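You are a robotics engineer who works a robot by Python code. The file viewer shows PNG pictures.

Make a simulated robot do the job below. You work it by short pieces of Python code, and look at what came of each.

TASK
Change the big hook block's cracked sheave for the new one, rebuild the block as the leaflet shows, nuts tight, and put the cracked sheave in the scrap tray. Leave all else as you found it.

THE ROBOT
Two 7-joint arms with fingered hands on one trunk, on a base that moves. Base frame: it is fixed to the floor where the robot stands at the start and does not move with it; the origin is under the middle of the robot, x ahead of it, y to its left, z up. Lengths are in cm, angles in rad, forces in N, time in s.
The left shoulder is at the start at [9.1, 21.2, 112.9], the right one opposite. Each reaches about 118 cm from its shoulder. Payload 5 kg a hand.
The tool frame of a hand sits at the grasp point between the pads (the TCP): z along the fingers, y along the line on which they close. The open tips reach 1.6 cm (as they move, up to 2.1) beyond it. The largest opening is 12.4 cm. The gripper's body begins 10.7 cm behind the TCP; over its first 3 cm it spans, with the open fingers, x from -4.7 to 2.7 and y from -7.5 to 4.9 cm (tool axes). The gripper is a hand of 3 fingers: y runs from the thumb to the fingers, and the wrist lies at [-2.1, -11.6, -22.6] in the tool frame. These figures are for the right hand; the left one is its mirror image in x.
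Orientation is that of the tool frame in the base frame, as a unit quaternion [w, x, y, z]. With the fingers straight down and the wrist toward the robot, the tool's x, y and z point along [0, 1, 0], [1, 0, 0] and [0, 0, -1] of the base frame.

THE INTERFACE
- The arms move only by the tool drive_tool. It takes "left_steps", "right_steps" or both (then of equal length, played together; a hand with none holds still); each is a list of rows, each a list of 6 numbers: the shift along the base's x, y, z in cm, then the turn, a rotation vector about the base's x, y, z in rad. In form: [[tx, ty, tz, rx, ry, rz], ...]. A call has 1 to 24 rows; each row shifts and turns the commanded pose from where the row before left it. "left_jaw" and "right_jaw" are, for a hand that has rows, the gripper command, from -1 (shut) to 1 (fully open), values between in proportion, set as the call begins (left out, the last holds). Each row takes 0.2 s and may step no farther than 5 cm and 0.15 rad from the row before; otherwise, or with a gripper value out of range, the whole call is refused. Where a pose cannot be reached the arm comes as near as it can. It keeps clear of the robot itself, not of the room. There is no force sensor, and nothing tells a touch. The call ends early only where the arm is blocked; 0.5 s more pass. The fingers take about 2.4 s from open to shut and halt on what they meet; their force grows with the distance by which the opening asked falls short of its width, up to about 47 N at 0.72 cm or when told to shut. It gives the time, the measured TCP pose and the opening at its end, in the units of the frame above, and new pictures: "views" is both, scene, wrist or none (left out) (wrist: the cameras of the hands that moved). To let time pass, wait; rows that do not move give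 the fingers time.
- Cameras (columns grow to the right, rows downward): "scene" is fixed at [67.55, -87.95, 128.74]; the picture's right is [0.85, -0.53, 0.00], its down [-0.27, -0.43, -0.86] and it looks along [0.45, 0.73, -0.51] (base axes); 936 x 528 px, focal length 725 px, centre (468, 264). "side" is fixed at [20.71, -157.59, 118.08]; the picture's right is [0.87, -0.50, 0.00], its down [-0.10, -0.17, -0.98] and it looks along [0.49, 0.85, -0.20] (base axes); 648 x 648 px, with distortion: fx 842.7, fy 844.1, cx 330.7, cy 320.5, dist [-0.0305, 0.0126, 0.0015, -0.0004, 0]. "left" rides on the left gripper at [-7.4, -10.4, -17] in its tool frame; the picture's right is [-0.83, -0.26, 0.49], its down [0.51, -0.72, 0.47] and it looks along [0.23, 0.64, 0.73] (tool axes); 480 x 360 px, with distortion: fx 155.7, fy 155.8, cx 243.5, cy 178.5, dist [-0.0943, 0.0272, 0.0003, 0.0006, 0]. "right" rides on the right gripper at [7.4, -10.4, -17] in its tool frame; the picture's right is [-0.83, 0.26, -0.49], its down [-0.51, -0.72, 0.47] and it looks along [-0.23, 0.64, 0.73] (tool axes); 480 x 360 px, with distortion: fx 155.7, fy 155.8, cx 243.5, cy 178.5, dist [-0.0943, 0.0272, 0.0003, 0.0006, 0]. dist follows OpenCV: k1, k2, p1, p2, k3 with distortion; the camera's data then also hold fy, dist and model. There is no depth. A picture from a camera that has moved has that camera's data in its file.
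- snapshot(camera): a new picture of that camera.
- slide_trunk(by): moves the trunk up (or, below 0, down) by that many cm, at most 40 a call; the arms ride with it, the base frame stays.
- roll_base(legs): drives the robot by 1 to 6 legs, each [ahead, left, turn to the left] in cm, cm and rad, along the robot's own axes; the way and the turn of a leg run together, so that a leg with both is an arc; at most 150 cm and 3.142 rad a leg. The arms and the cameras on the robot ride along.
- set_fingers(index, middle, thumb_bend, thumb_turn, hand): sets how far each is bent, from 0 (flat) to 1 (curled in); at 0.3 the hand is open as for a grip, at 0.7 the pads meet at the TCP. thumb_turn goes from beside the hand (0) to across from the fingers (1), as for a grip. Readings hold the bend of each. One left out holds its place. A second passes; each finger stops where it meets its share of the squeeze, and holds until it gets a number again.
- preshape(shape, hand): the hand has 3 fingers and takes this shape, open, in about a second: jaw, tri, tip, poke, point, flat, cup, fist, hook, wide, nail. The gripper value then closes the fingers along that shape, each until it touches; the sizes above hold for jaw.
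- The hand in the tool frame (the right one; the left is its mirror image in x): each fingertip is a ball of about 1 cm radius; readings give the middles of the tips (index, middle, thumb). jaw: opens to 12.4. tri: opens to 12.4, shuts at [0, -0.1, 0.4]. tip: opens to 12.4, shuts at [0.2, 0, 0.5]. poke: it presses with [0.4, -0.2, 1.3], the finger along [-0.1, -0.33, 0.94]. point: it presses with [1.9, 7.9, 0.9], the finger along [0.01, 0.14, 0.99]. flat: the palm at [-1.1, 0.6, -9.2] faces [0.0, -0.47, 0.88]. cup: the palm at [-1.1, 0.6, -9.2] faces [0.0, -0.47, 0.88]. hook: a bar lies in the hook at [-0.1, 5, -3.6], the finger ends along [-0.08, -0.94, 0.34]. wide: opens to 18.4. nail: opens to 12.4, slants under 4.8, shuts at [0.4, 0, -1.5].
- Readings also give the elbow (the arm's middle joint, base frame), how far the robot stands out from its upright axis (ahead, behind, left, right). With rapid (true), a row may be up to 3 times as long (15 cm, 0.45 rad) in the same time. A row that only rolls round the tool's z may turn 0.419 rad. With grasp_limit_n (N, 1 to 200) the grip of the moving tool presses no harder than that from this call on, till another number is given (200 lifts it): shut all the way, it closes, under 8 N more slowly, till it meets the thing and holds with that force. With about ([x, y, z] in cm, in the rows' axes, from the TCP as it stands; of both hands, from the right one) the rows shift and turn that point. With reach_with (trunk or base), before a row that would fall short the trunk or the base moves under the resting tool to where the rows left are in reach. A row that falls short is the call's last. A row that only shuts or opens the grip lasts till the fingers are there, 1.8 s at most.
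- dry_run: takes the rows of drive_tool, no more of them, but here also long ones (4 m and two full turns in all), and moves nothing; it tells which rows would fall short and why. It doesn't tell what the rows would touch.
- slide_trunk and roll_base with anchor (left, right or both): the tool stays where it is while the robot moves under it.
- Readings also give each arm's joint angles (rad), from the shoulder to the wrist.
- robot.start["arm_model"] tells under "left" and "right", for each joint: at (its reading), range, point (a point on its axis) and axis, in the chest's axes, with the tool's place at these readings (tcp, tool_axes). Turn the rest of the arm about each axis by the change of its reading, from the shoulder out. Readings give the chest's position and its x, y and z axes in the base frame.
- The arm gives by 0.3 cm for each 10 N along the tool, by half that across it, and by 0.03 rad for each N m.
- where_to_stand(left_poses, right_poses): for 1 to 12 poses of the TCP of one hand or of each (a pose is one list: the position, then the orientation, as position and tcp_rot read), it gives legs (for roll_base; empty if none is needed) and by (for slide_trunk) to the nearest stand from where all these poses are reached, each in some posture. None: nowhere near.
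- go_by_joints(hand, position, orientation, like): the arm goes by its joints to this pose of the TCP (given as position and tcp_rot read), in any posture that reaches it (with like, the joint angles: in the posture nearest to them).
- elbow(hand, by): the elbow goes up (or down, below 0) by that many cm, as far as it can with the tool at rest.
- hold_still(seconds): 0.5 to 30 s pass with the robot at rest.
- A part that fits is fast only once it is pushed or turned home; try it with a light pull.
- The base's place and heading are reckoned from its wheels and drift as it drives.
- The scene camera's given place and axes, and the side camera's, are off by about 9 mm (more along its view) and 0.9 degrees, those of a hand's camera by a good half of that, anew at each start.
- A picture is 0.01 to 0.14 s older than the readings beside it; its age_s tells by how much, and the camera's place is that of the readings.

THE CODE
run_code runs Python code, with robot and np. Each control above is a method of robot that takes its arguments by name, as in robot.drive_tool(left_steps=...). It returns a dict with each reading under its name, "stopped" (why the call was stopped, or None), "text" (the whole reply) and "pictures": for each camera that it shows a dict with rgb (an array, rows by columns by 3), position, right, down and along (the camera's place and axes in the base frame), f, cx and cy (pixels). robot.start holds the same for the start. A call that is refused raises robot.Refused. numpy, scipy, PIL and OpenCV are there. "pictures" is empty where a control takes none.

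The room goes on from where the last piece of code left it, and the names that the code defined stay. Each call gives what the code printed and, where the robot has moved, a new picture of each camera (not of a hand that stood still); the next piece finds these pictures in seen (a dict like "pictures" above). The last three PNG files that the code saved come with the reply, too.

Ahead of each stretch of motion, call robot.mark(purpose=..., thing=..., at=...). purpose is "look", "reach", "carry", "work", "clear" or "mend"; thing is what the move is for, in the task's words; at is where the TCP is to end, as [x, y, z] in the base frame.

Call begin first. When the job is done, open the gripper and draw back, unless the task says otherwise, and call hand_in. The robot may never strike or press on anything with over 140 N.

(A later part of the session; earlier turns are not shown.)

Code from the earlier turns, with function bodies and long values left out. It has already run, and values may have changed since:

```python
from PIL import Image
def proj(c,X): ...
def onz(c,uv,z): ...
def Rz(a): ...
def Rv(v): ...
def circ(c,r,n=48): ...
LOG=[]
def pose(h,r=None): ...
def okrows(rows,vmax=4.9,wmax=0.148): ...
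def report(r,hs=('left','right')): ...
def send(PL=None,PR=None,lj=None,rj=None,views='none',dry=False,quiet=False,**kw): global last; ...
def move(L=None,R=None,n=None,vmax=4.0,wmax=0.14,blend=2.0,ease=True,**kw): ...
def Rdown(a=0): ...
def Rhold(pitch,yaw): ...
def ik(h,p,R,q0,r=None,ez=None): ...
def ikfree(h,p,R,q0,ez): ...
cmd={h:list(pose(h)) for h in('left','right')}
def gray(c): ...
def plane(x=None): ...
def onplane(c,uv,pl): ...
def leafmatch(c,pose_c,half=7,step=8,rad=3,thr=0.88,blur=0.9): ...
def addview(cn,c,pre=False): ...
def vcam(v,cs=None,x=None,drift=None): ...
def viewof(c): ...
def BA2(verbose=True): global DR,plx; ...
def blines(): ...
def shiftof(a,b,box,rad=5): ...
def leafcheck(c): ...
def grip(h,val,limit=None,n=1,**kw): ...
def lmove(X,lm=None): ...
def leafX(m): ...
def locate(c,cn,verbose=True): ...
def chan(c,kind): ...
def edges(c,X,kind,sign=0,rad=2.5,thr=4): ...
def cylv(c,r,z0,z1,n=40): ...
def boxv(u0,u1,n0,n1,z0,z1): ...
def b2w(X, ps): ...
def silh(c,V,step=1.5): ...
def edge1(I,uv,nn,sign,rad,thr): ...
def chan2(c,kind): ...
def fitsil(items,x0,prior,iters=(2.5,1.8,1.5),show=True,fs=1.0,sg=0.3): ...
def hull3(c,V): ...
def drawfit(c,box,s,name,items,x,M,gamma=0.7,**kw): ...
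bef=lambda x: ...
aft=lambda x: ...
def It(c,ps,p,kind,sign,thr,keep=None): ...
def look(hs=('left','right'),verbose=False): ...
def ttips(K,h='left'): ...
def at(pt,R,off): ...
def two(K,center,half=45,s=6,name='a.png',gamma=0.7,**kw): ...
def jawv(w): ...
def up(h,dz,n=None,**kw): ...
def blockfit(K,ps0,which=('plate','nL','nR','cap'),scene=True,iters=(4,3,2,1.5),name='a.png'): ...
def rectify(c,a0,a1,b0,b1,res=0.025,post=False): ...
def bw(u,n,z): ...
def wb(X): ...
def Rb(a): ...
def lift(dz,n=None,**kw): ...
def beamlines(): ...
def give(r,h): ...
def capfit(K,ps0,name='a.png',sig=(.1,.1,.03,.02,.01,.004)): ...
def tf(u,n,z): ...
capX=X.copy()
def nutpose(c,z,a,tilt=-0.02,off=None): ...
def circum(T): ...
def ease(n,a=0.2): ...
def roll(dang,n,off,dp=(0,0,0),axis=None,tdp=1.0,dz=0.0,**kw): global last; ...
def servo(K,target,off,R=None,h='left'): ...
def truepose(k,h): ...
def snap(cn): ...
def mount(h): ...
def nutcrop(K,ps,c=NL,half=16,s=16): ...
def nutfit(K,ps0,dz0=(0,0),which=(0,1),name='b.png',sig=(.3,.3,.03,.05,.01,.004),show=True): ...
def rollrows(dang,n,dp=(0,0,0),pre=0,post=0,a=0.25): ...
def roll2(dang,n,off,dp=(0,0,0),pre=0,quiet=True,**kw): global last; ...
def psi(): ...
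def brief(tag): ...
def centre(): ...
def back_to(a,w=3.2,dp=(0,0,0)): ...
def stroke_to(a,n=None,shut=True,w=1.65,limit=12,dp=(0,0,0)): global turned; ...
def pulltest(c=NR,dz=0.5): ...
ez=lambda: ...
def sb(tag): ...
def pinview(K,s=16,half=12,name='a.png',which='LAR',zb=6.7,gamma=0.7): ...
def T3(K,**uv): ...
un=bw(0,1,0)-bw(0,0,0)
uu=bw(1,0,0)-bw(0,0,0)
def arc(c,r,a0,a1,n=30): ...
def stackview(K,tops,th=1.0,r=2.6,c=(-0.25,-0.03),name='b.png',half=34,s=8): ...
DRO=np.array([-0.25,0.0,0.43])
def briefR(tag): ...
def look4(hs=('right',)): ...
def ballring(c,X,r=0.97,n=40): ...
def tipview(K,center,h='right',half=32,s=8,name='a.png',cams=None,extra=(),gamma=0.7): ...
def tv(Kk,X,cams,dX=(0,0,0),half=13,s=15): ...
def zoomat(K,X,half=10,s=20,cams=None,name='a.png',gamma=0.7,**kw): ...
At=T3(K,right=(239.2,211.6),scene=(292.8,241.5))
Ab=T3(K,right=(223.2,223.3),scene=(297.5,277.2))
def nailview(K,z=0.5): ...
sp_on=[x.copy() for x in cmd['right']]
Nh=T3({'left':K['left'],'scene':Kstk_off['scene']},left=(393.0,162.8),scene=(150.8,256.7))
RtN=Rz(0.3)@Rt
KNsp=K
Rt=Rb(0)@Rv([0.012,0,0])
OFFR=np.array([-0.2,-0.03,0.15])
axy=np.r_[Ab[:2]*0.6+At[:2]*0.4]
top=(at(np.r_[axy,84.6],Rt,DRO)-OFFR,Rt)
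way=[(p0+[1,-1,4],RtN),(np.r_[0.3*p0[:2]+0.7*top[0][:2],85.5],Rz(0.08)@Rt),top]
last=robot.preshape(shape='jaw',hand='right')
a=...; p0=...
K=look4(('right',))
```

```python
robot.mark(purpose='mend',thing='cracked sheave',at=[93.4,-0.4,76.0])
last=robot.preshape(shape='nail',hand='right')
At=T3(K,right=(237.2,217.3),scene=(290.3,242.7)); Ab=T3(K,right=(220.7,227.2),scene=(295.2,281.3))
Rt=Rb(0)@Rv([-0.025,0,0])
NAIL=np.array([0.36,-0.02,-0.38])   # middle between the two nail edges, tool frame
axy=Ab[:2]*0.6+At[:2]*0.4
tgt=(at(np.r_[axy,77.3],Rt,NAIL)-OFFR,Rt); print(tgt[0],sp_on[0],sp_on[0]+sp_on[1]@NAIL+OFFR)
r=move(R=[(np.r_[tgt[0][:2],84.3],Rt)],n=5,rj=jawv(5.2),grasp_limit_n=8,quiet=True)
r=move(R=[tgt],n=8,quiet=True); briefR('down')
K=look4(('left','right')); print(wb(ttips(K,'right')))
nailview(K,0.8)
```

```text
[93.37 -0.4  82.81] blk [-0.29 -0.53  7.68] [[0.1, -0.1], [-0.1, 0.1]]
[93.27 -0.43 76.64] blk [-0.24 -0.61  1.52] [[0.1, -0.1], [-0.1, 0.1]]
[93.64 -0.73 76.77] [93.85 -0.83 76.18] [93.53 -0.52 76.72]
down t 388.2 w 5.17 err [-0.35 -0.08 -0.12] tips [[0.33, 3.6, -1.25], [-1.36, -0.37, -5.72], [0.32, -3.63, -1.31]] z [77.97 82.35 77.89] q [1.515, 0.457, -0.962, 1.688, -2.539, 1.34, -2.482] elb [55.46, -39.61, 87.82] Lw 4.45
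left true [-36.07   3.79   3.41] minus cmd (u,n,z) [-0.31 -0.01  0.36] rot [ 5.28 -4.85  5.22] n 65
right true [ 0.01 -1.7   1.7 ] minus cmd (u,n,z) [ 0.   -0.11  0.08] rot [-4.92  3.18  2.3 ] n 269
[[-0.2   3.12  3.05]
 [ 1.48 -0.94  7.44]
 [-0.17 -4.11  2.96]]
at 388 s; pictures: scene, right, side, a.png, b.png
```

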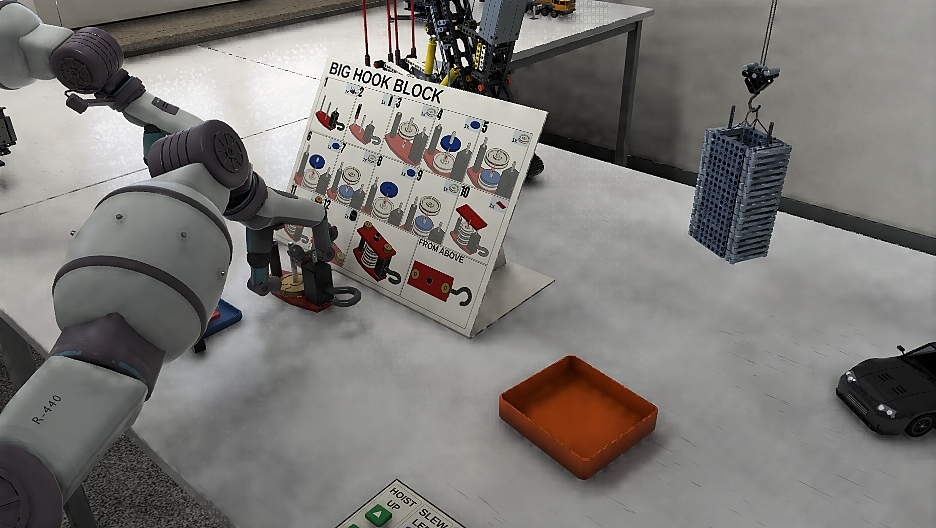

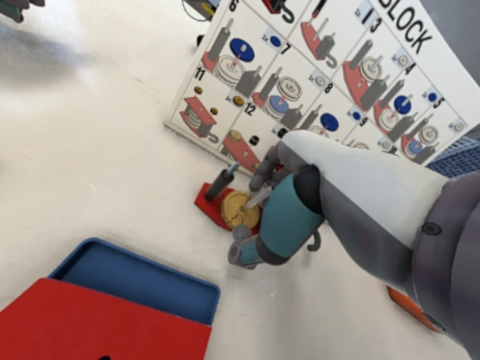

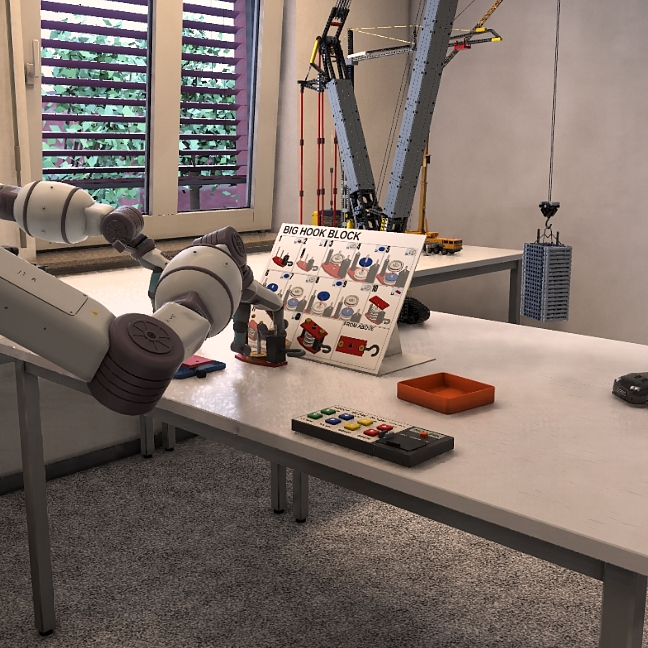

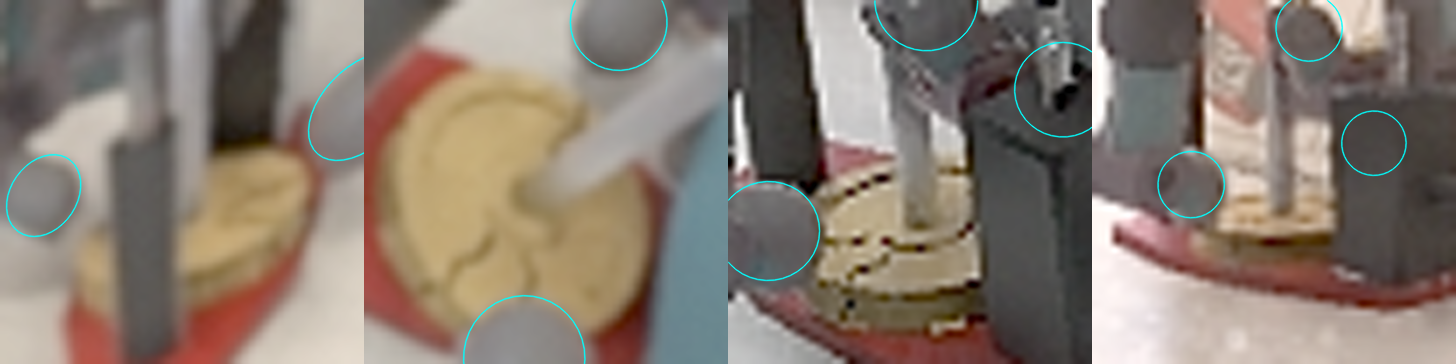

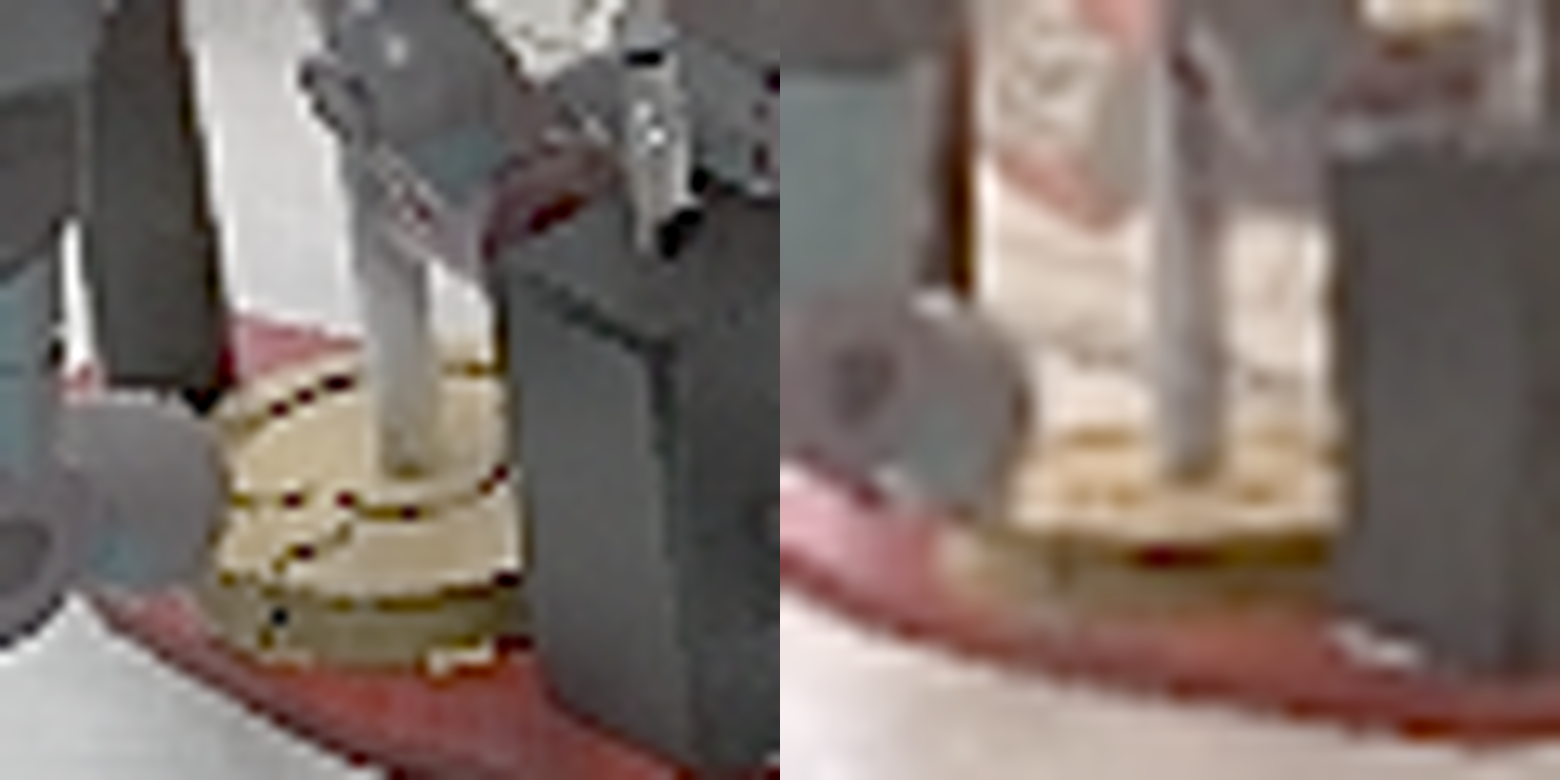

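```python
r=move(R=[(cmd['right'][0]-0.05*un-0.05*uu+[0,0,-0.92],Rt)],n=3,quiet=True); briefR('down')
K=look4(); print(wb(ttips(K,'right')))
r=grip('right',jawv(3.6),limit=6,n=3,quiet=True); briefR('grip')
K=look4(); print(wb(ttips(K,'right')))
def sv(K,X): return np.hstack([two({k:K[k]},X,half=hh,s=ss,gamma=0.5,name=None) for k,hh,ss in(('right',26,10),('scene',26,10),('side',20,13))])
a=sv(K,Ab); S1_on=[x.copy() for x in cmd['right']]; KS1_on=K
if 3.9<last['right_grip_width']<5.1:
    robot.mark(purpose='carry',thing='cracked sheave',at=[87.0,-18.0,75.3])
    p0=cmd['right'][0].copy()
    r=send(PR=[(p0+[0,0,z],Rt) for z in (0.15,0.4,0.8,1.2)],quiet=True); briefR('lift')
    K=look4(); a=np.vstack([a,sv(K,Ab+[0,0,1.2])])
Image.fromarray(a).save('a.png')
```

```text
down t 389.1 w 5.17 err [-0.08 -0.16  0.11] tips [[0.33, 3.6, -1.25], [-1.36, -0.37, -5.72], [0.32, -3.63, -1.31]] z [77.28 81.66 77.2 ] q [1.506, 0.457, -0.967, 1.682, -2.546, 1.326, -2.48] elb [55.57, -39.69, 87.53] Lw 4.45
right true [ 0.01 -1.68  0.85] minus cmd (u,n,z) [ 0.05 -0.04  0.15] rot [-4.36  2.85  2.19] n 290
[[-0.19  3.15  2.2 ]
 [ 1.49 -0.91  6.59]
 [-0.17 -4.08  2.1 ]]
grip t 390.8 w 4.17 err [-0.08 -0.16  0.15] tips [[0.26, 3.05, -1.4], [-1.18, -0.42, -6.78], [0.3, -3.28, -1.58]] z [77.46 82.76 77.52] q [1.506, 0.459, -0.967, 1.682, -2.546, 1.326, -2.48] elb [55.09, -39.64, 87.34] Lw 4.45
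right true [ 0.02 -1.68  0.88] minus cmd (u,n,z) [ 0.06 -0.04  0.18] rot [-3.89  2.19  2.19] n 288
[[-0.11  2.59  2.37]
 [ 1.32 -0.99  7.68]
 [-0.14 -3.74  2.41]]
lift t 392.1 w 4.14 err [-0.11  0.09  0.11] tips [[0.37, 3.17, -1.42], [-1.15, -0.15, -7.15], [0.39, -3.3, -1.54]] z [78.64 84.3  78.64] q [1.522, 0.459, -0.965, 1.691, -2.534, 1.344, -2.478] elb [55.68, -40.01, 87.87] Lw 4.45
right true [-0.05 -1.68  2.08] minus cmd (u,n,z) [-0.   -0.04  0.18] rot [-3.78  2.28  2.32] n 267
at 392 s; pictures: scene, right, side, a.png
```

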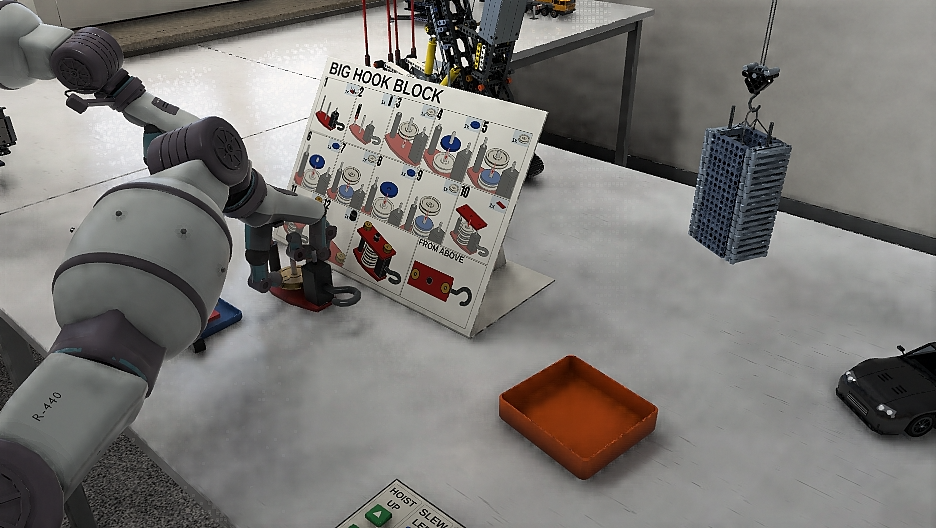

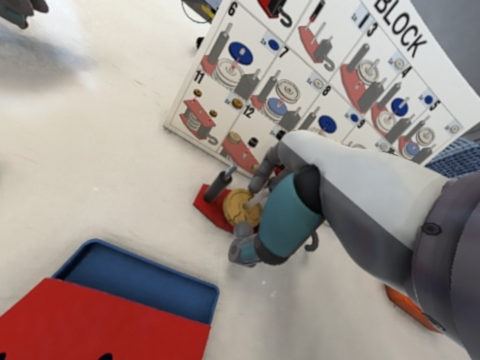

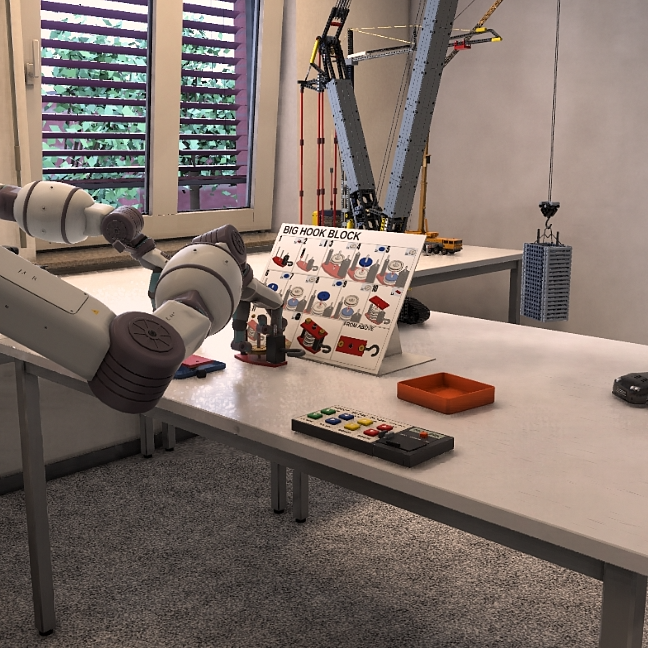

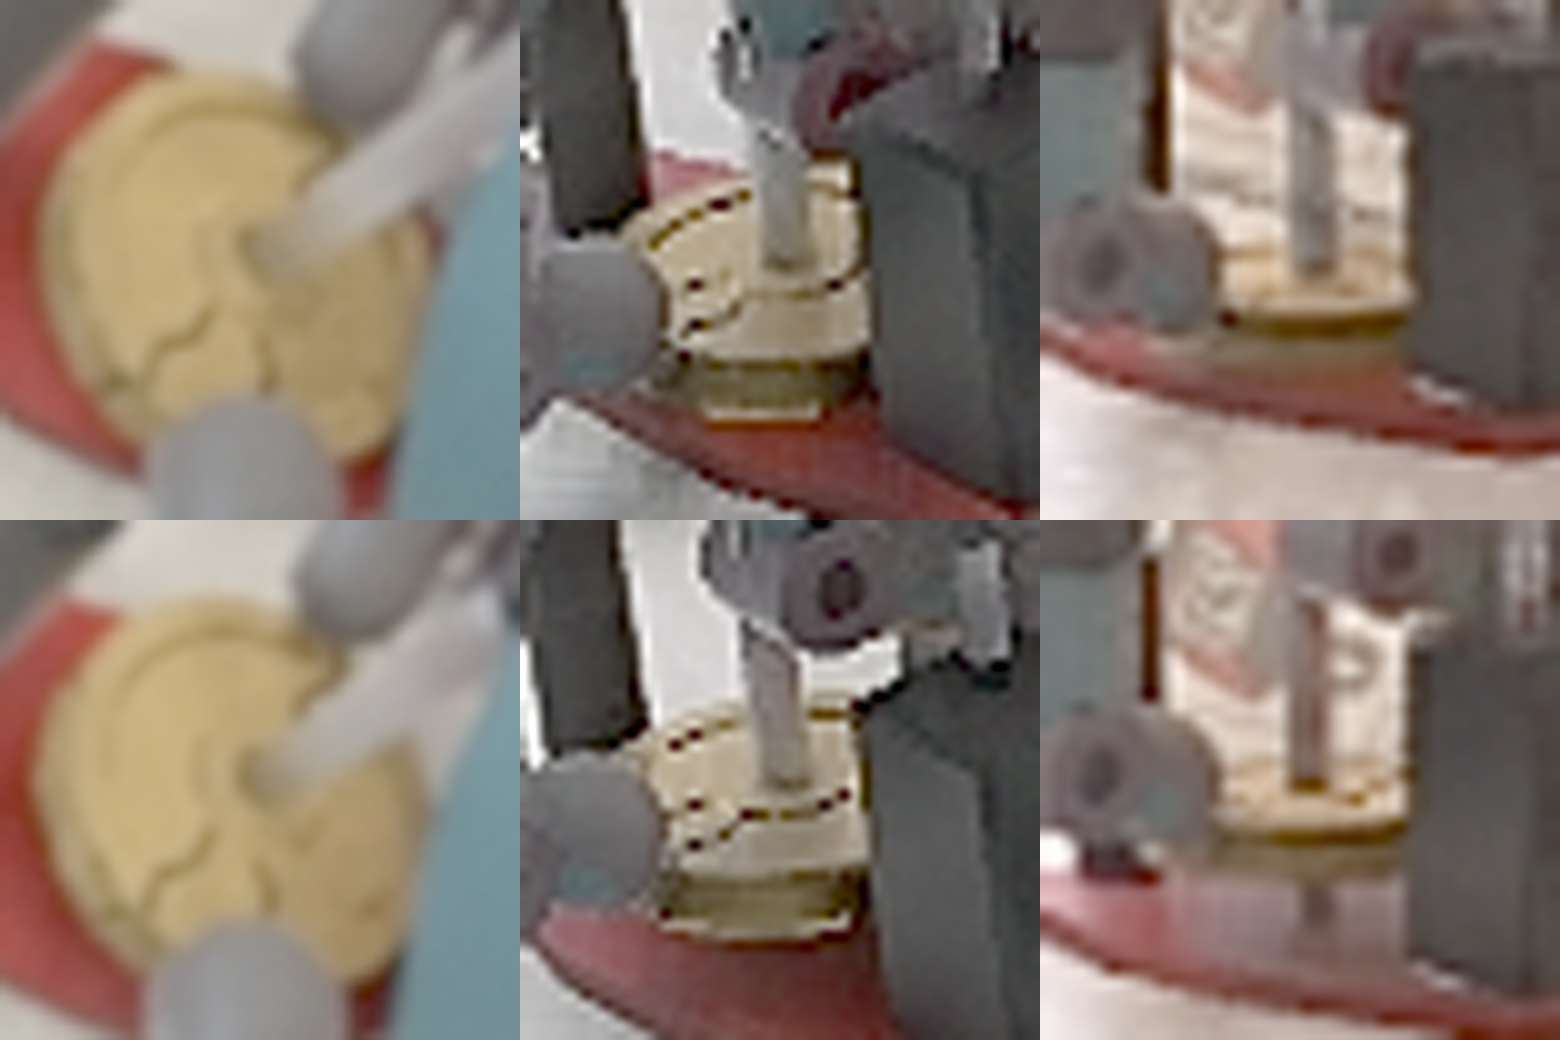

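```python
r=up('right',6.9,n=13,quiet=True); briefR('lift')
K=look4(('right',)); print(wb(ttips(K,'right')))
KS1_off=K; S1_off=[x.copy() for x in cmd['right']]
two(K,Ab+[0,0,4.5],half=42,s=6,gamma=0.7,grid=10,name='a.png')
zoomat(K,[Ab+[0,0,8.1]],half=10,s=22,cams=('right','scene','side'),name='b.png')
```

```text
lift t 395.0 w 4.12 err [-0.16 -0.13  0.05] tips [[0.37, 3.17, -1.42], [-1.15, -0.15, -7.15], [0.4, -3.43, -1.56]] z [85.48 91.14 85.5 ] q [1.599, 0.456, -0.932, 1.724, -2.471, 1.438, -2.48] elb [57.58, -39.43, 90.67] Lw 4.45
right true [ 0.03 -1.7   8.94] minus cmd (u,n,z) [ 0.07 -0.06  0.14] rot [-3.52  1.6   2.6 ] n 186
[[-0.27  2.66 10.46]
 [ 1.24 -0.79 16.11]
 [-0.28 -3.95 10.45]]
at 395 s; pictures: scene, right, side, a.png, b.png
```

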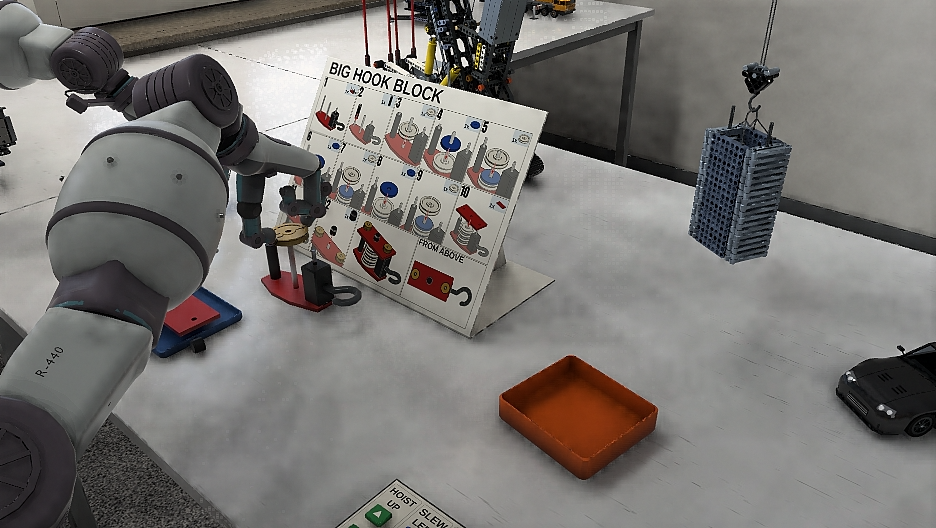

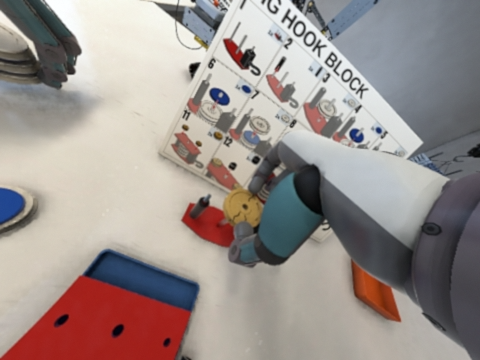

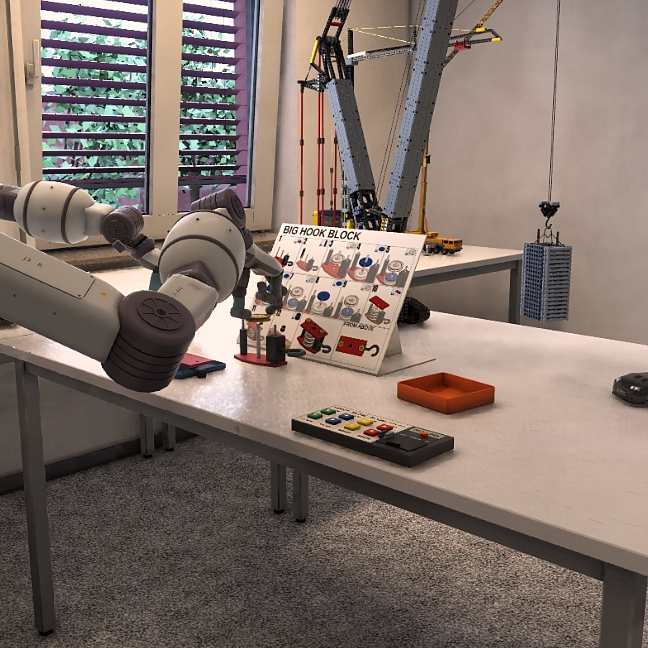

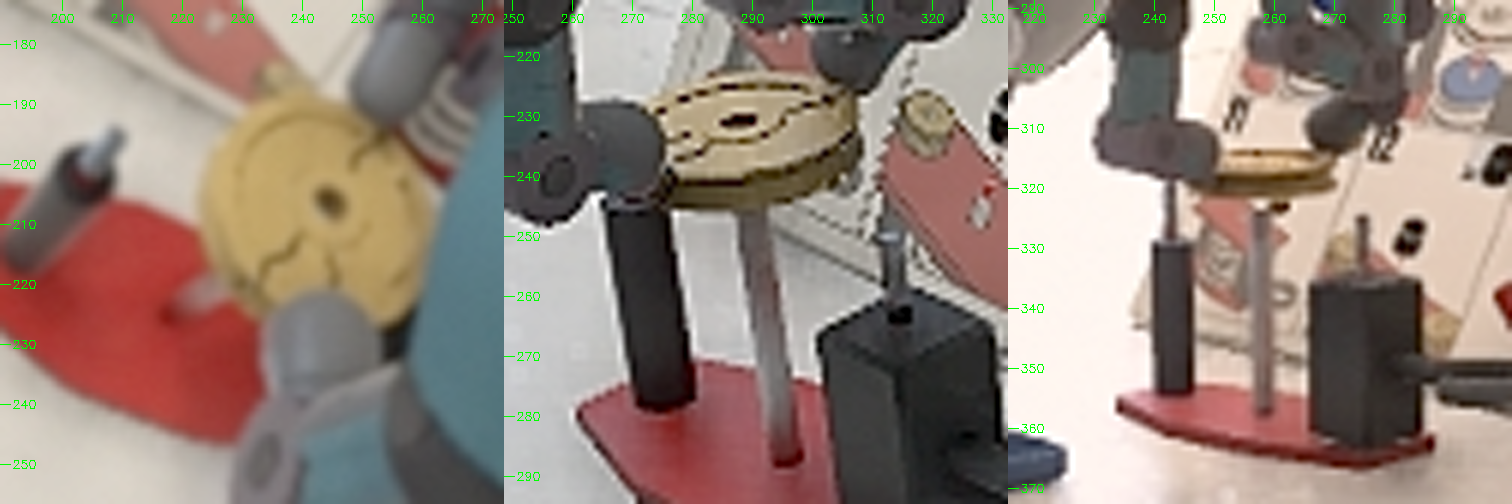

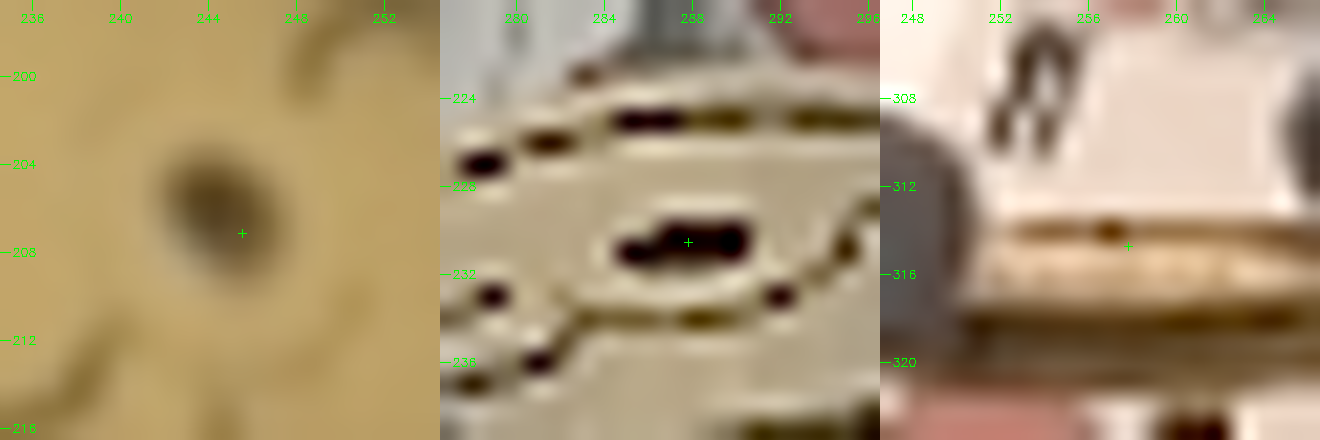

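```python
Xs=T3(K,right=(244.5,206.1),scene=(287.7,230.7)); p,R=K['right']['tp']; SHR=R.T@(Xs-p); print('sheave top hole in tool',SHR)
S1spot=np.array([87.0,-17.0])
tgt=(np.r_[S1spot+(S1_on[0][:2]-Ab[:2]),S1_on[0][2]-0.47],Rt)
robot.mark(purpose='carry',thing='cracked sheave',at=[float(v) for v in tgt[0]])
p0=cmd['right'][0].copy()
way=[(p0-3.5*un+1.0*uu+[0,0,0.6],Rt),(np.r_[tgt[0][:2]+[0.3,3.0],82.0],Rt),(tgt[0]+[0,0,2.5],Rt),tgt]
r=move(R=way,n=14,blend=2.0,quiet=True); briefR('down')
K=look4(('right',)); X=np.r_[S1spot,76.15]
Image.fromarray(sv(K,X)).save('a.png')
```

```text
[93.32 -0.27 84.65] blk [-0.45 -0.55  9.52] [[-0.1, 0.1], [0.1, -0.1]]
sheave top hole in tool [ 0.56 -0.05 -0.56]
down t 398.2 w 4.12 err [-0.3  -0.14  0.11] tips [[0.37, 3.17, -1.42], [-1.15, -0.15, -7.15], [0.4, -3.43, -1.56]] z [76.97 82.63 76.99] q [1.351, 0.792, -0.834, 1.911, -2.41, 1.248, -2.564] elb [45.17, -53.3, 88.44] Lw 4.57
right true [ 13.95 -12.77   0.48] minus cmd (u,n,z) [ 0.08 -0.16  0.25] rot [-3.67  2.15  4.04] n 191
at 398 s; pictures: scene, right, side, a.png
```

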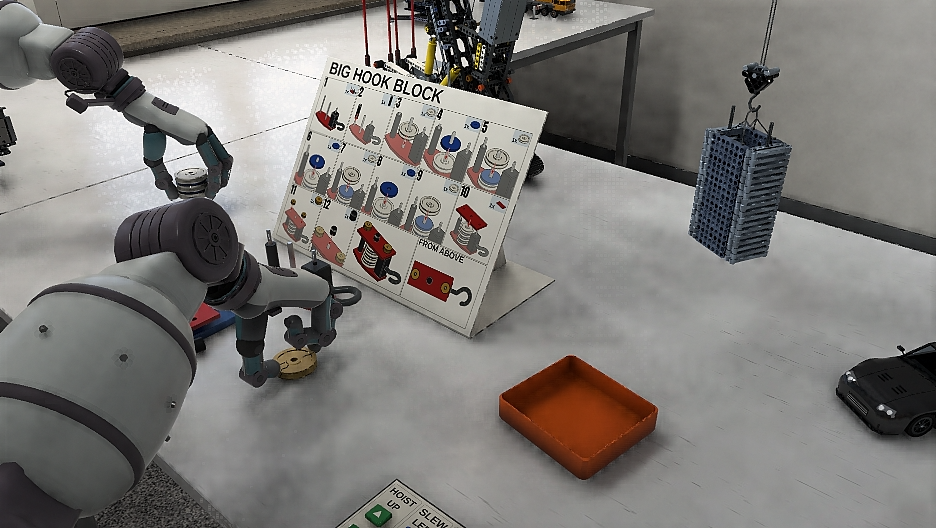

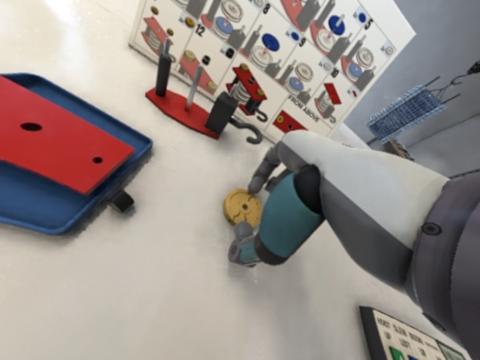

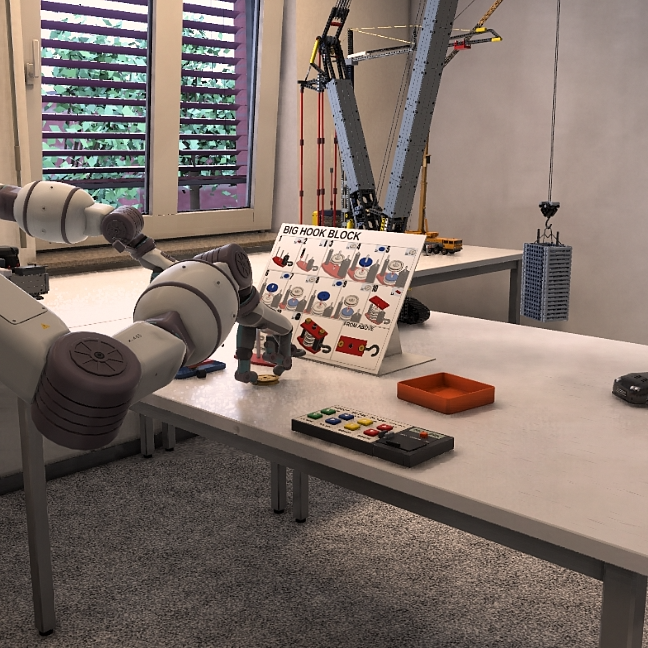

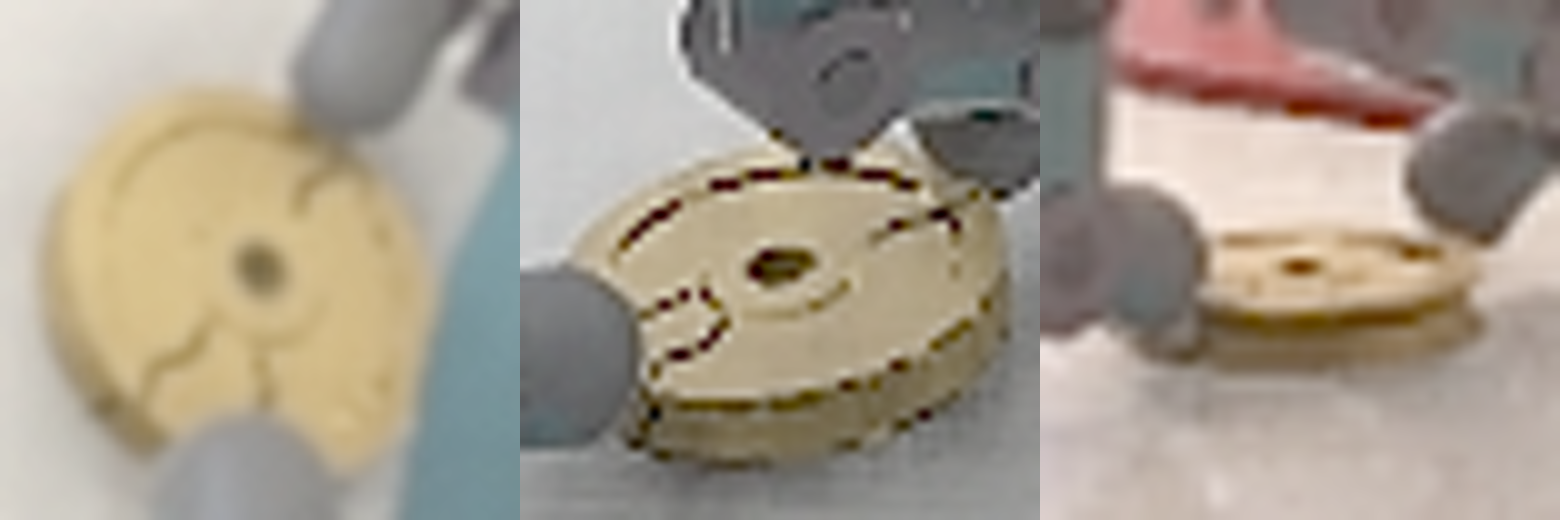

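```python
KS1_table=K; S1_table=[x.copy() for x in cmd['right']]
a=two({'right':K['right'],'scene':KNsp['scene'],'side':K['side']},capX,half=16,s=16,gamma=0.4,grid=4,name=None)
b=two({'right':K['right'],'scene':K['scene'],'side':K['side']},At,half=16,s=16,gamma=0.7,grid=4,name=None,pts=At[None])
Image.fromarray(np.vstack([a,b])).save('a.png')
```

```text
at 398 s; pictures: a.png
```

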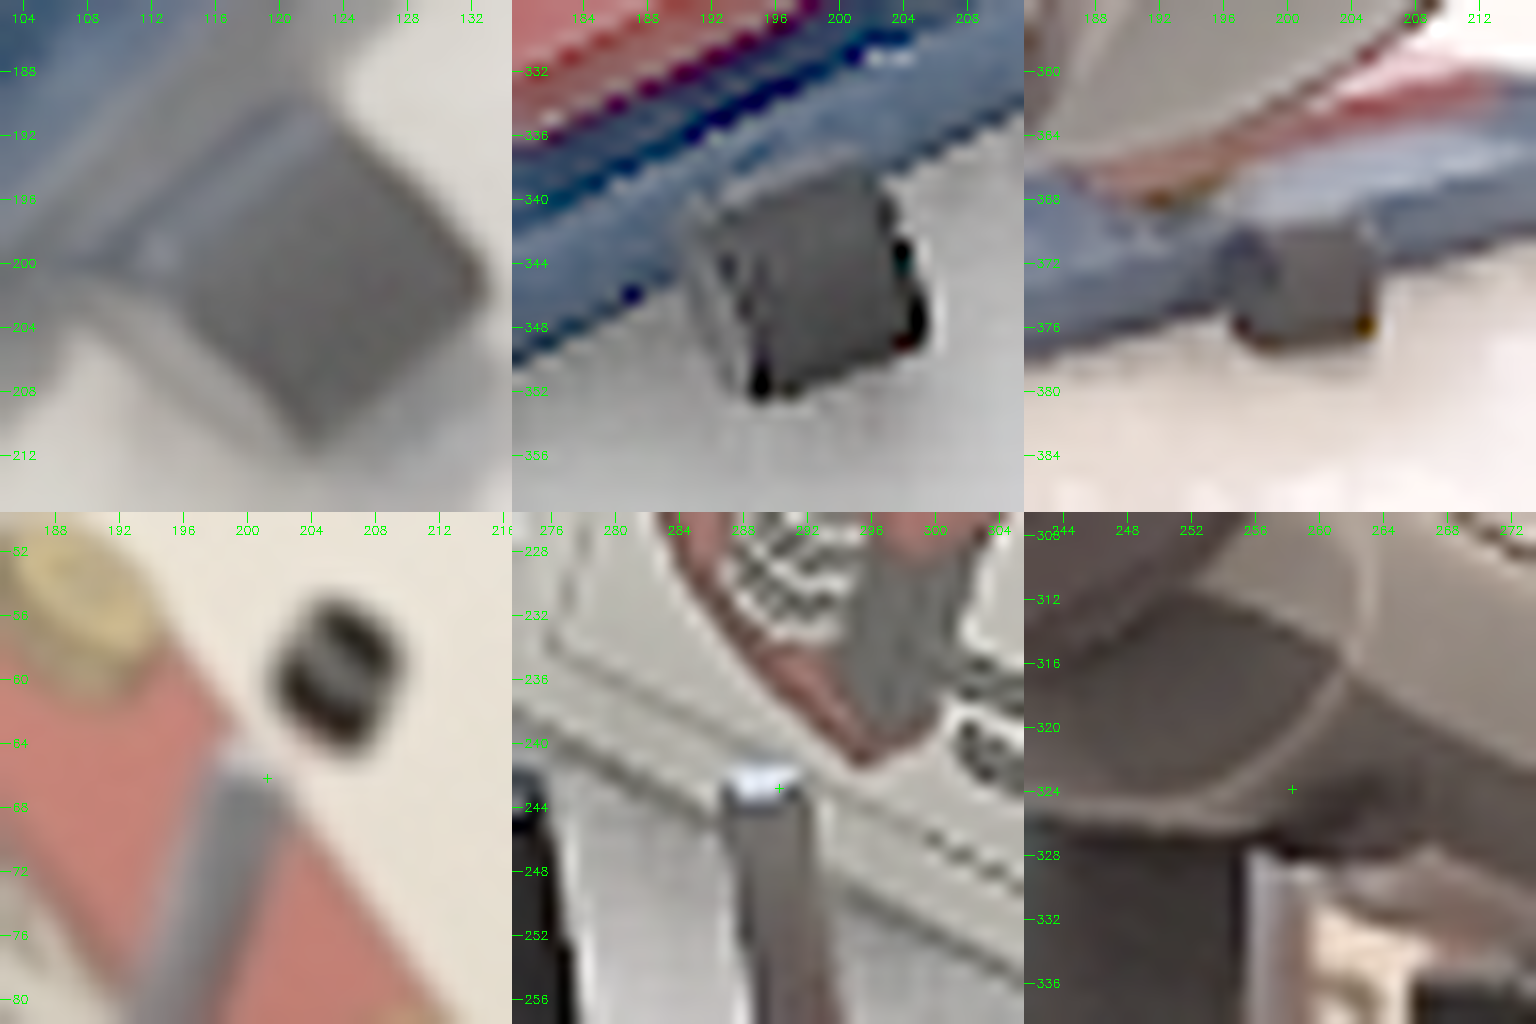

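```python
robot.mark(purpose='clear',thing='cracked sheave',at=[float(v) for v in cmd['right'][0]+[0,0,3]])
p0=cmd['right'][0].copy()
r=send(PR=[(p0+[0,0,z],Rt) for z in (0.0,0.03,0.15,0.6,1.6,3.0)],rj=jawv(5.25),quiet=True)
sp_rel=[c for r_,c in LOG if abs(r_['t']-368.4)<0.06][-1]['right']; print(sp_rel[0])
pN=sp_rel[0]+sp_rel[1]@np.array([0.2,0.05,0])+[0.02,0,0]; pN[2]=75.3
robot.mark(purpose='reach',thing='new sheave',at=[float(v) for v in pN])
way=[(p0+[-0.5,2,6.0],Rt),(np.array([80.0,10.0,82.0]),Rz(0.24)@Rt),(pN+[0,0,4],RtN),(pN+[0,0,1.6],RtN)]
r=move(R=way,n=16,blend=2.5,quiet=True); briefR('hover')
K=look4(('left','right')); T=ttips(K,'right'); print(T,(T[0]+T[2])/2,Nh)
tipview(K,Nh+[0,0,1],half=45,s=6,cams=('left','right','scene'),extra=[circ(Nh+[0,0,0.45],2.25)]);
```

```text
[77.8  18.6  75.59]
hover t 404.0 w 5.22 err [-0.16  0.08  0.12] tips [[0.17, 3.63, -1.17], [-1.28, -0.48, -5.67], [0.28, -3.73, -1.18]] z [78.27 82.67 78.12] q [1.497, 0.255, -1.127, 1.874, -2.602, 1.442, -2.424] elb [57.03, -29.85, 84.62] Lw 4.59
left true [-36.06   3.79   3.41] minus cmd (u,n,z) [-0.3  -0.01  0.36] rot [ 5.   -4.78  4.94] n 74
right true [-23.35 -10.88   1.88] minus cmd (u,n,z) [ 0.04 -0.03  0.13] rot [-1.73 -1.08  4.01] n 52
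[[80.65 20.89 78.28]
 [77.96 17.33 82.69]
 [74.46 16.9  78.14]] [77.55 18.89 78.21] [77.51 19.21 75.97]
at 404 s; pictures: scene, right, side, a.png
```

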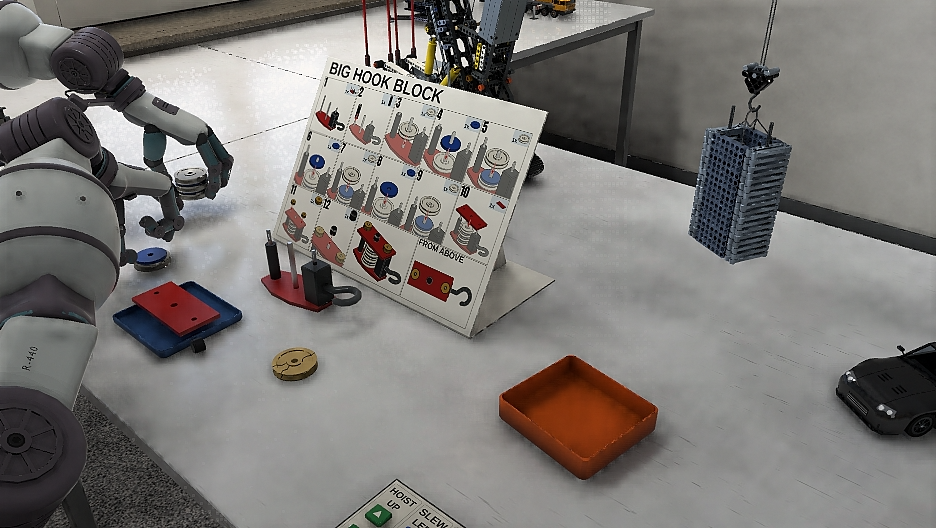

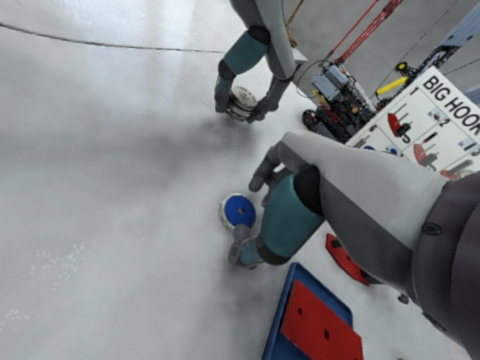

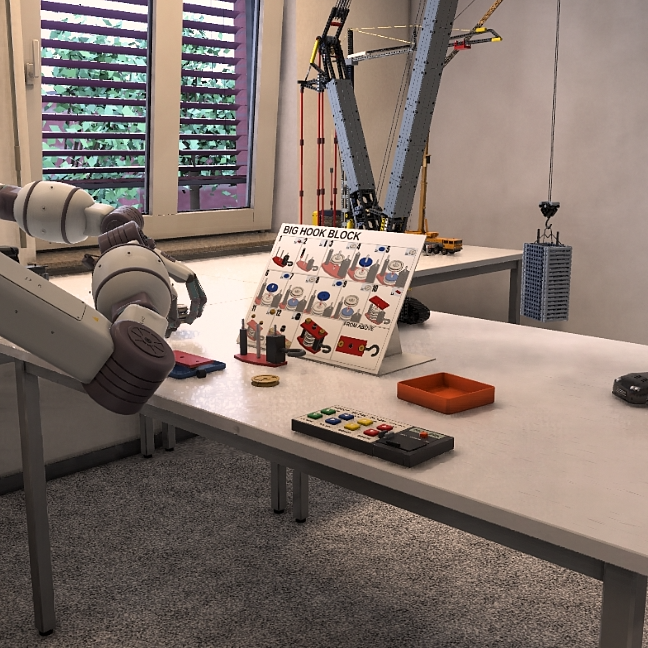

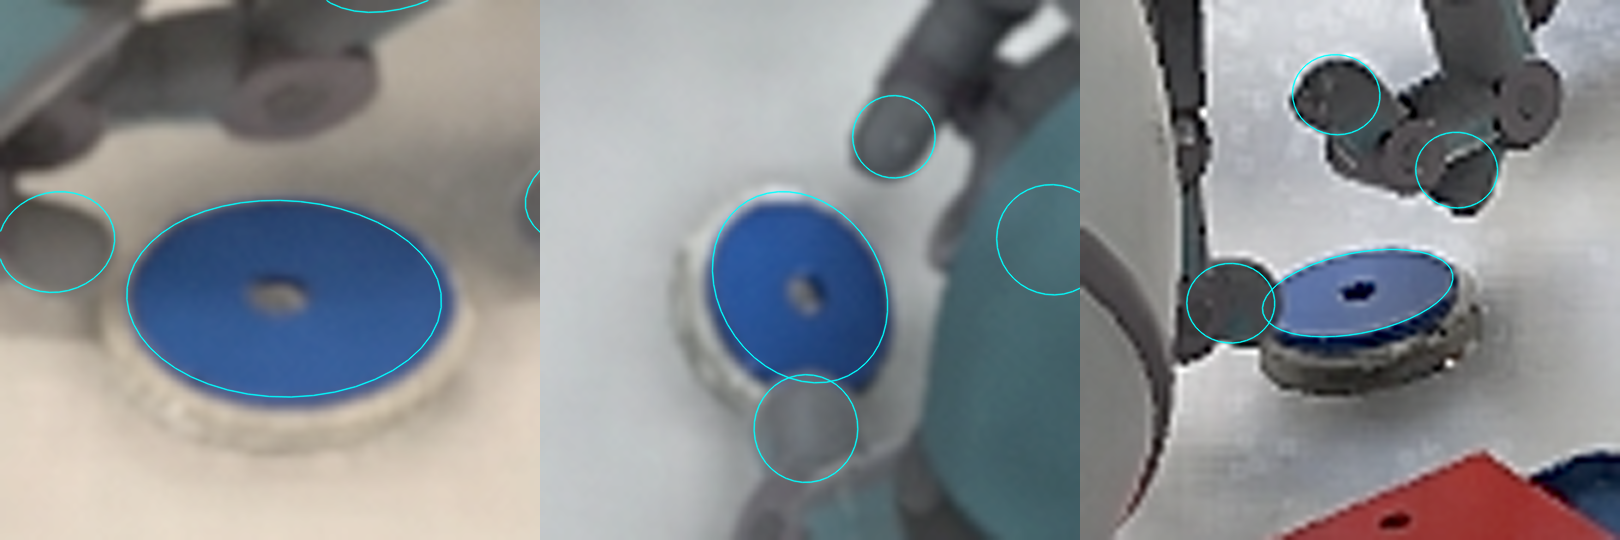

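```python
def centroid(c,uv,r=5,dark=True,ch=None):
    img=np.asarray(c['rgb']).astype(float); u0,v0=np.round(uv).astype(int)
    P=img[v0-r:v0+r+1,u0-r:u0+r+1]
    return P
c=K['right']; u,v=proj(c,Nh+[0,0,1])[0]; uv=np.array([int(u)-45+265/6-0.5+0.08,int(v)-45+292/6-0.5+0.08]); print(uv)
X=T3(K,right=uv,scene=(150.0,254.3)); X3=T3(K,right=uv,scene=(150.0,254.3),left=(394.6,160.6))
p,R=K['right']['tp']; print(R.T@(X-p),R.T@(X3-p),R.T@(onz(c,uv,76.41)-p))
zoomat(K,[X],half=10,s=22,cams=('left','right','scene'),name='b.png',gamma=0.8)
```

```text
[240.75 210.25]
[77.46 19.03 76.45] blk [-23.35 -10.33   1.12] [[0.3, -0.3], [-0.3, 0.3]]
[77.46 19.09 76.4 ] blk [-23.41 -10.32   1.06] [[-0.1, -0.6], [-0.3, 0.5], [-0.0, -0.6]]
[ 0.39 -0.09  0.58] [ 0.43 -0.06  0.64] [ 0.4  -0.14  0.62]
at 404 s; pictures: b.png
```

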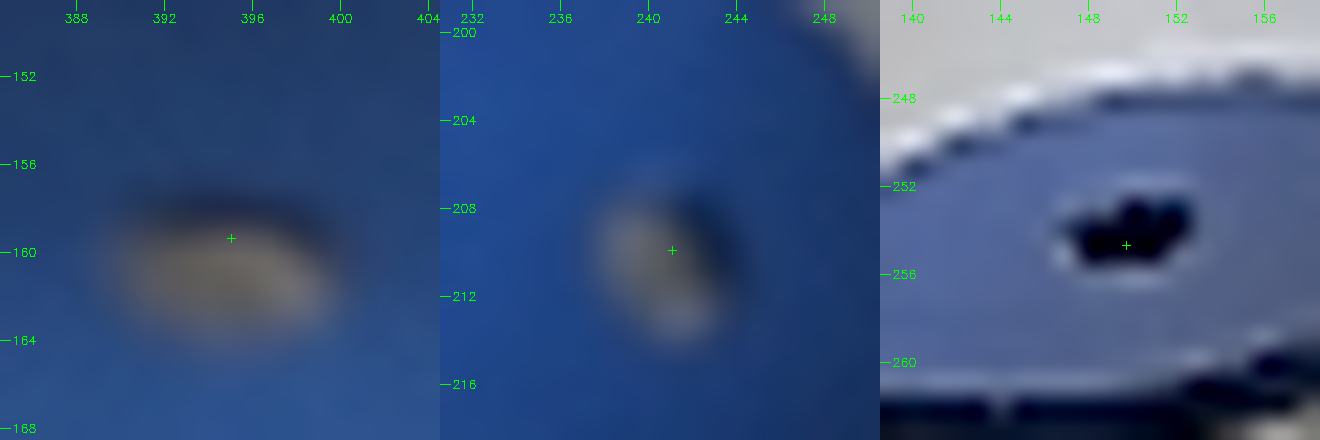

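```python
r=move(R=[(cmd['right'][0]+[0,0,-1.6],RtN)],n=4,quiet=True); briefR('down')
r=grip('right',jawv(3.6),limit=6,n=3,quiet=True); briefR('grip')
K=look4(('left','right'))
def sv2(K,X): return np.hstack([two({k:K[k]},X,half=hh,s=ss,gamma=0.7,name=None) for k,hh,ss in(('left',43,6),('right',26,10),('scene',26,10))][i][:516] for i in range(3)) if False else np.hstack([two({k:K[k]},X,half=hh,s=ss,gamma=0.7,name=None)[:516] for k,hh,ss in(('left',43,6),('right',26,10),('scene',26,10))])
a=sv2(K,Nh); N_on=[x.copy() for x in cmd['right']]
if 3.9<last['right_grip_width']<4.6:
    robot.mark(purpose='carry',thing='new sheave',at=[93.5,-0.7,75.9])
    p0=cmd['right'][0].copy()
    r=send(PR=[(p0+[0,0,z],RtN) for z in (0.15,0.4,0.8,1.2)],quiet=True); briefR('lift')
    K=look4(('left','right')); a=np.vstack([a,sv2(K,Nh+[0,0,1.2])])
Image.fromarray(a).save('a.png')
```

```text
down t 405.3 w 5.22 err [-0.33  0.01  0.1 ] tips [[0.17, 3.63, -1.17], [-1.28, -0.48, -5.67], [0.28, -3.73, -1.18]] z [76.65 81.05 76.5 ] q [1.475, 0.257, -1.134, 1.868, -2.623, 1.422, -2.428] elb [56.35, -29.93, 83.99] Lw 4.59
grip t 406.9 w 4.16 err [-0.33  0.02  0.11] tips [[0.22, 3.08, -1.37], [-1.28, -0.49, -6.78], [0.28, -3.27, -1.64]] z [76.85 82.17 76.98] q [1.475, 0.257, -1.134, 1.868, -2.623, 1.422, -2.428] elb [56.35, -29.93, 83.99] Lw 4.47
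left true [-36.07   3.79   3.41] minus cmd (u,n,z) [-0.31 -0.01  0.36] rot [ 4.96 -4.74  5.  ] n 74
right true [-23.39 -10.94   0.32] minus cmd (u,n,z) [-0.   -0.09  0.17] rot [-1.54 -1.46  2.49] n 58
lift t 408.2 w 4.16 err [-0.25 -0.1   0.13] tips [[0.22, 3.08, -1.37], [-1.34, -0.25, -7.06], [0.28, -3.27, -1.64]] z [78.07 83.67 78.19] q [1.491, 0.257, -1.127, 1.878, -2.609, 1.438, -2.426] elb [56.46, -29.97, 84.61] Lw 4.38
left true [-36.07   3.79   3.4 ] minus cmd (u,n,z) [-0.31 -0.01  0.35] rot [ 5.03 -4.63  5.09] n 74
right true [-23.37 -11.04   1.57] minus cmd (u,n,z) [ 0.02 -0.19  0.22] rot [-1.   -0.28  1.89] n 50
at 408 s; pictures: scene, right, side, a.png
```

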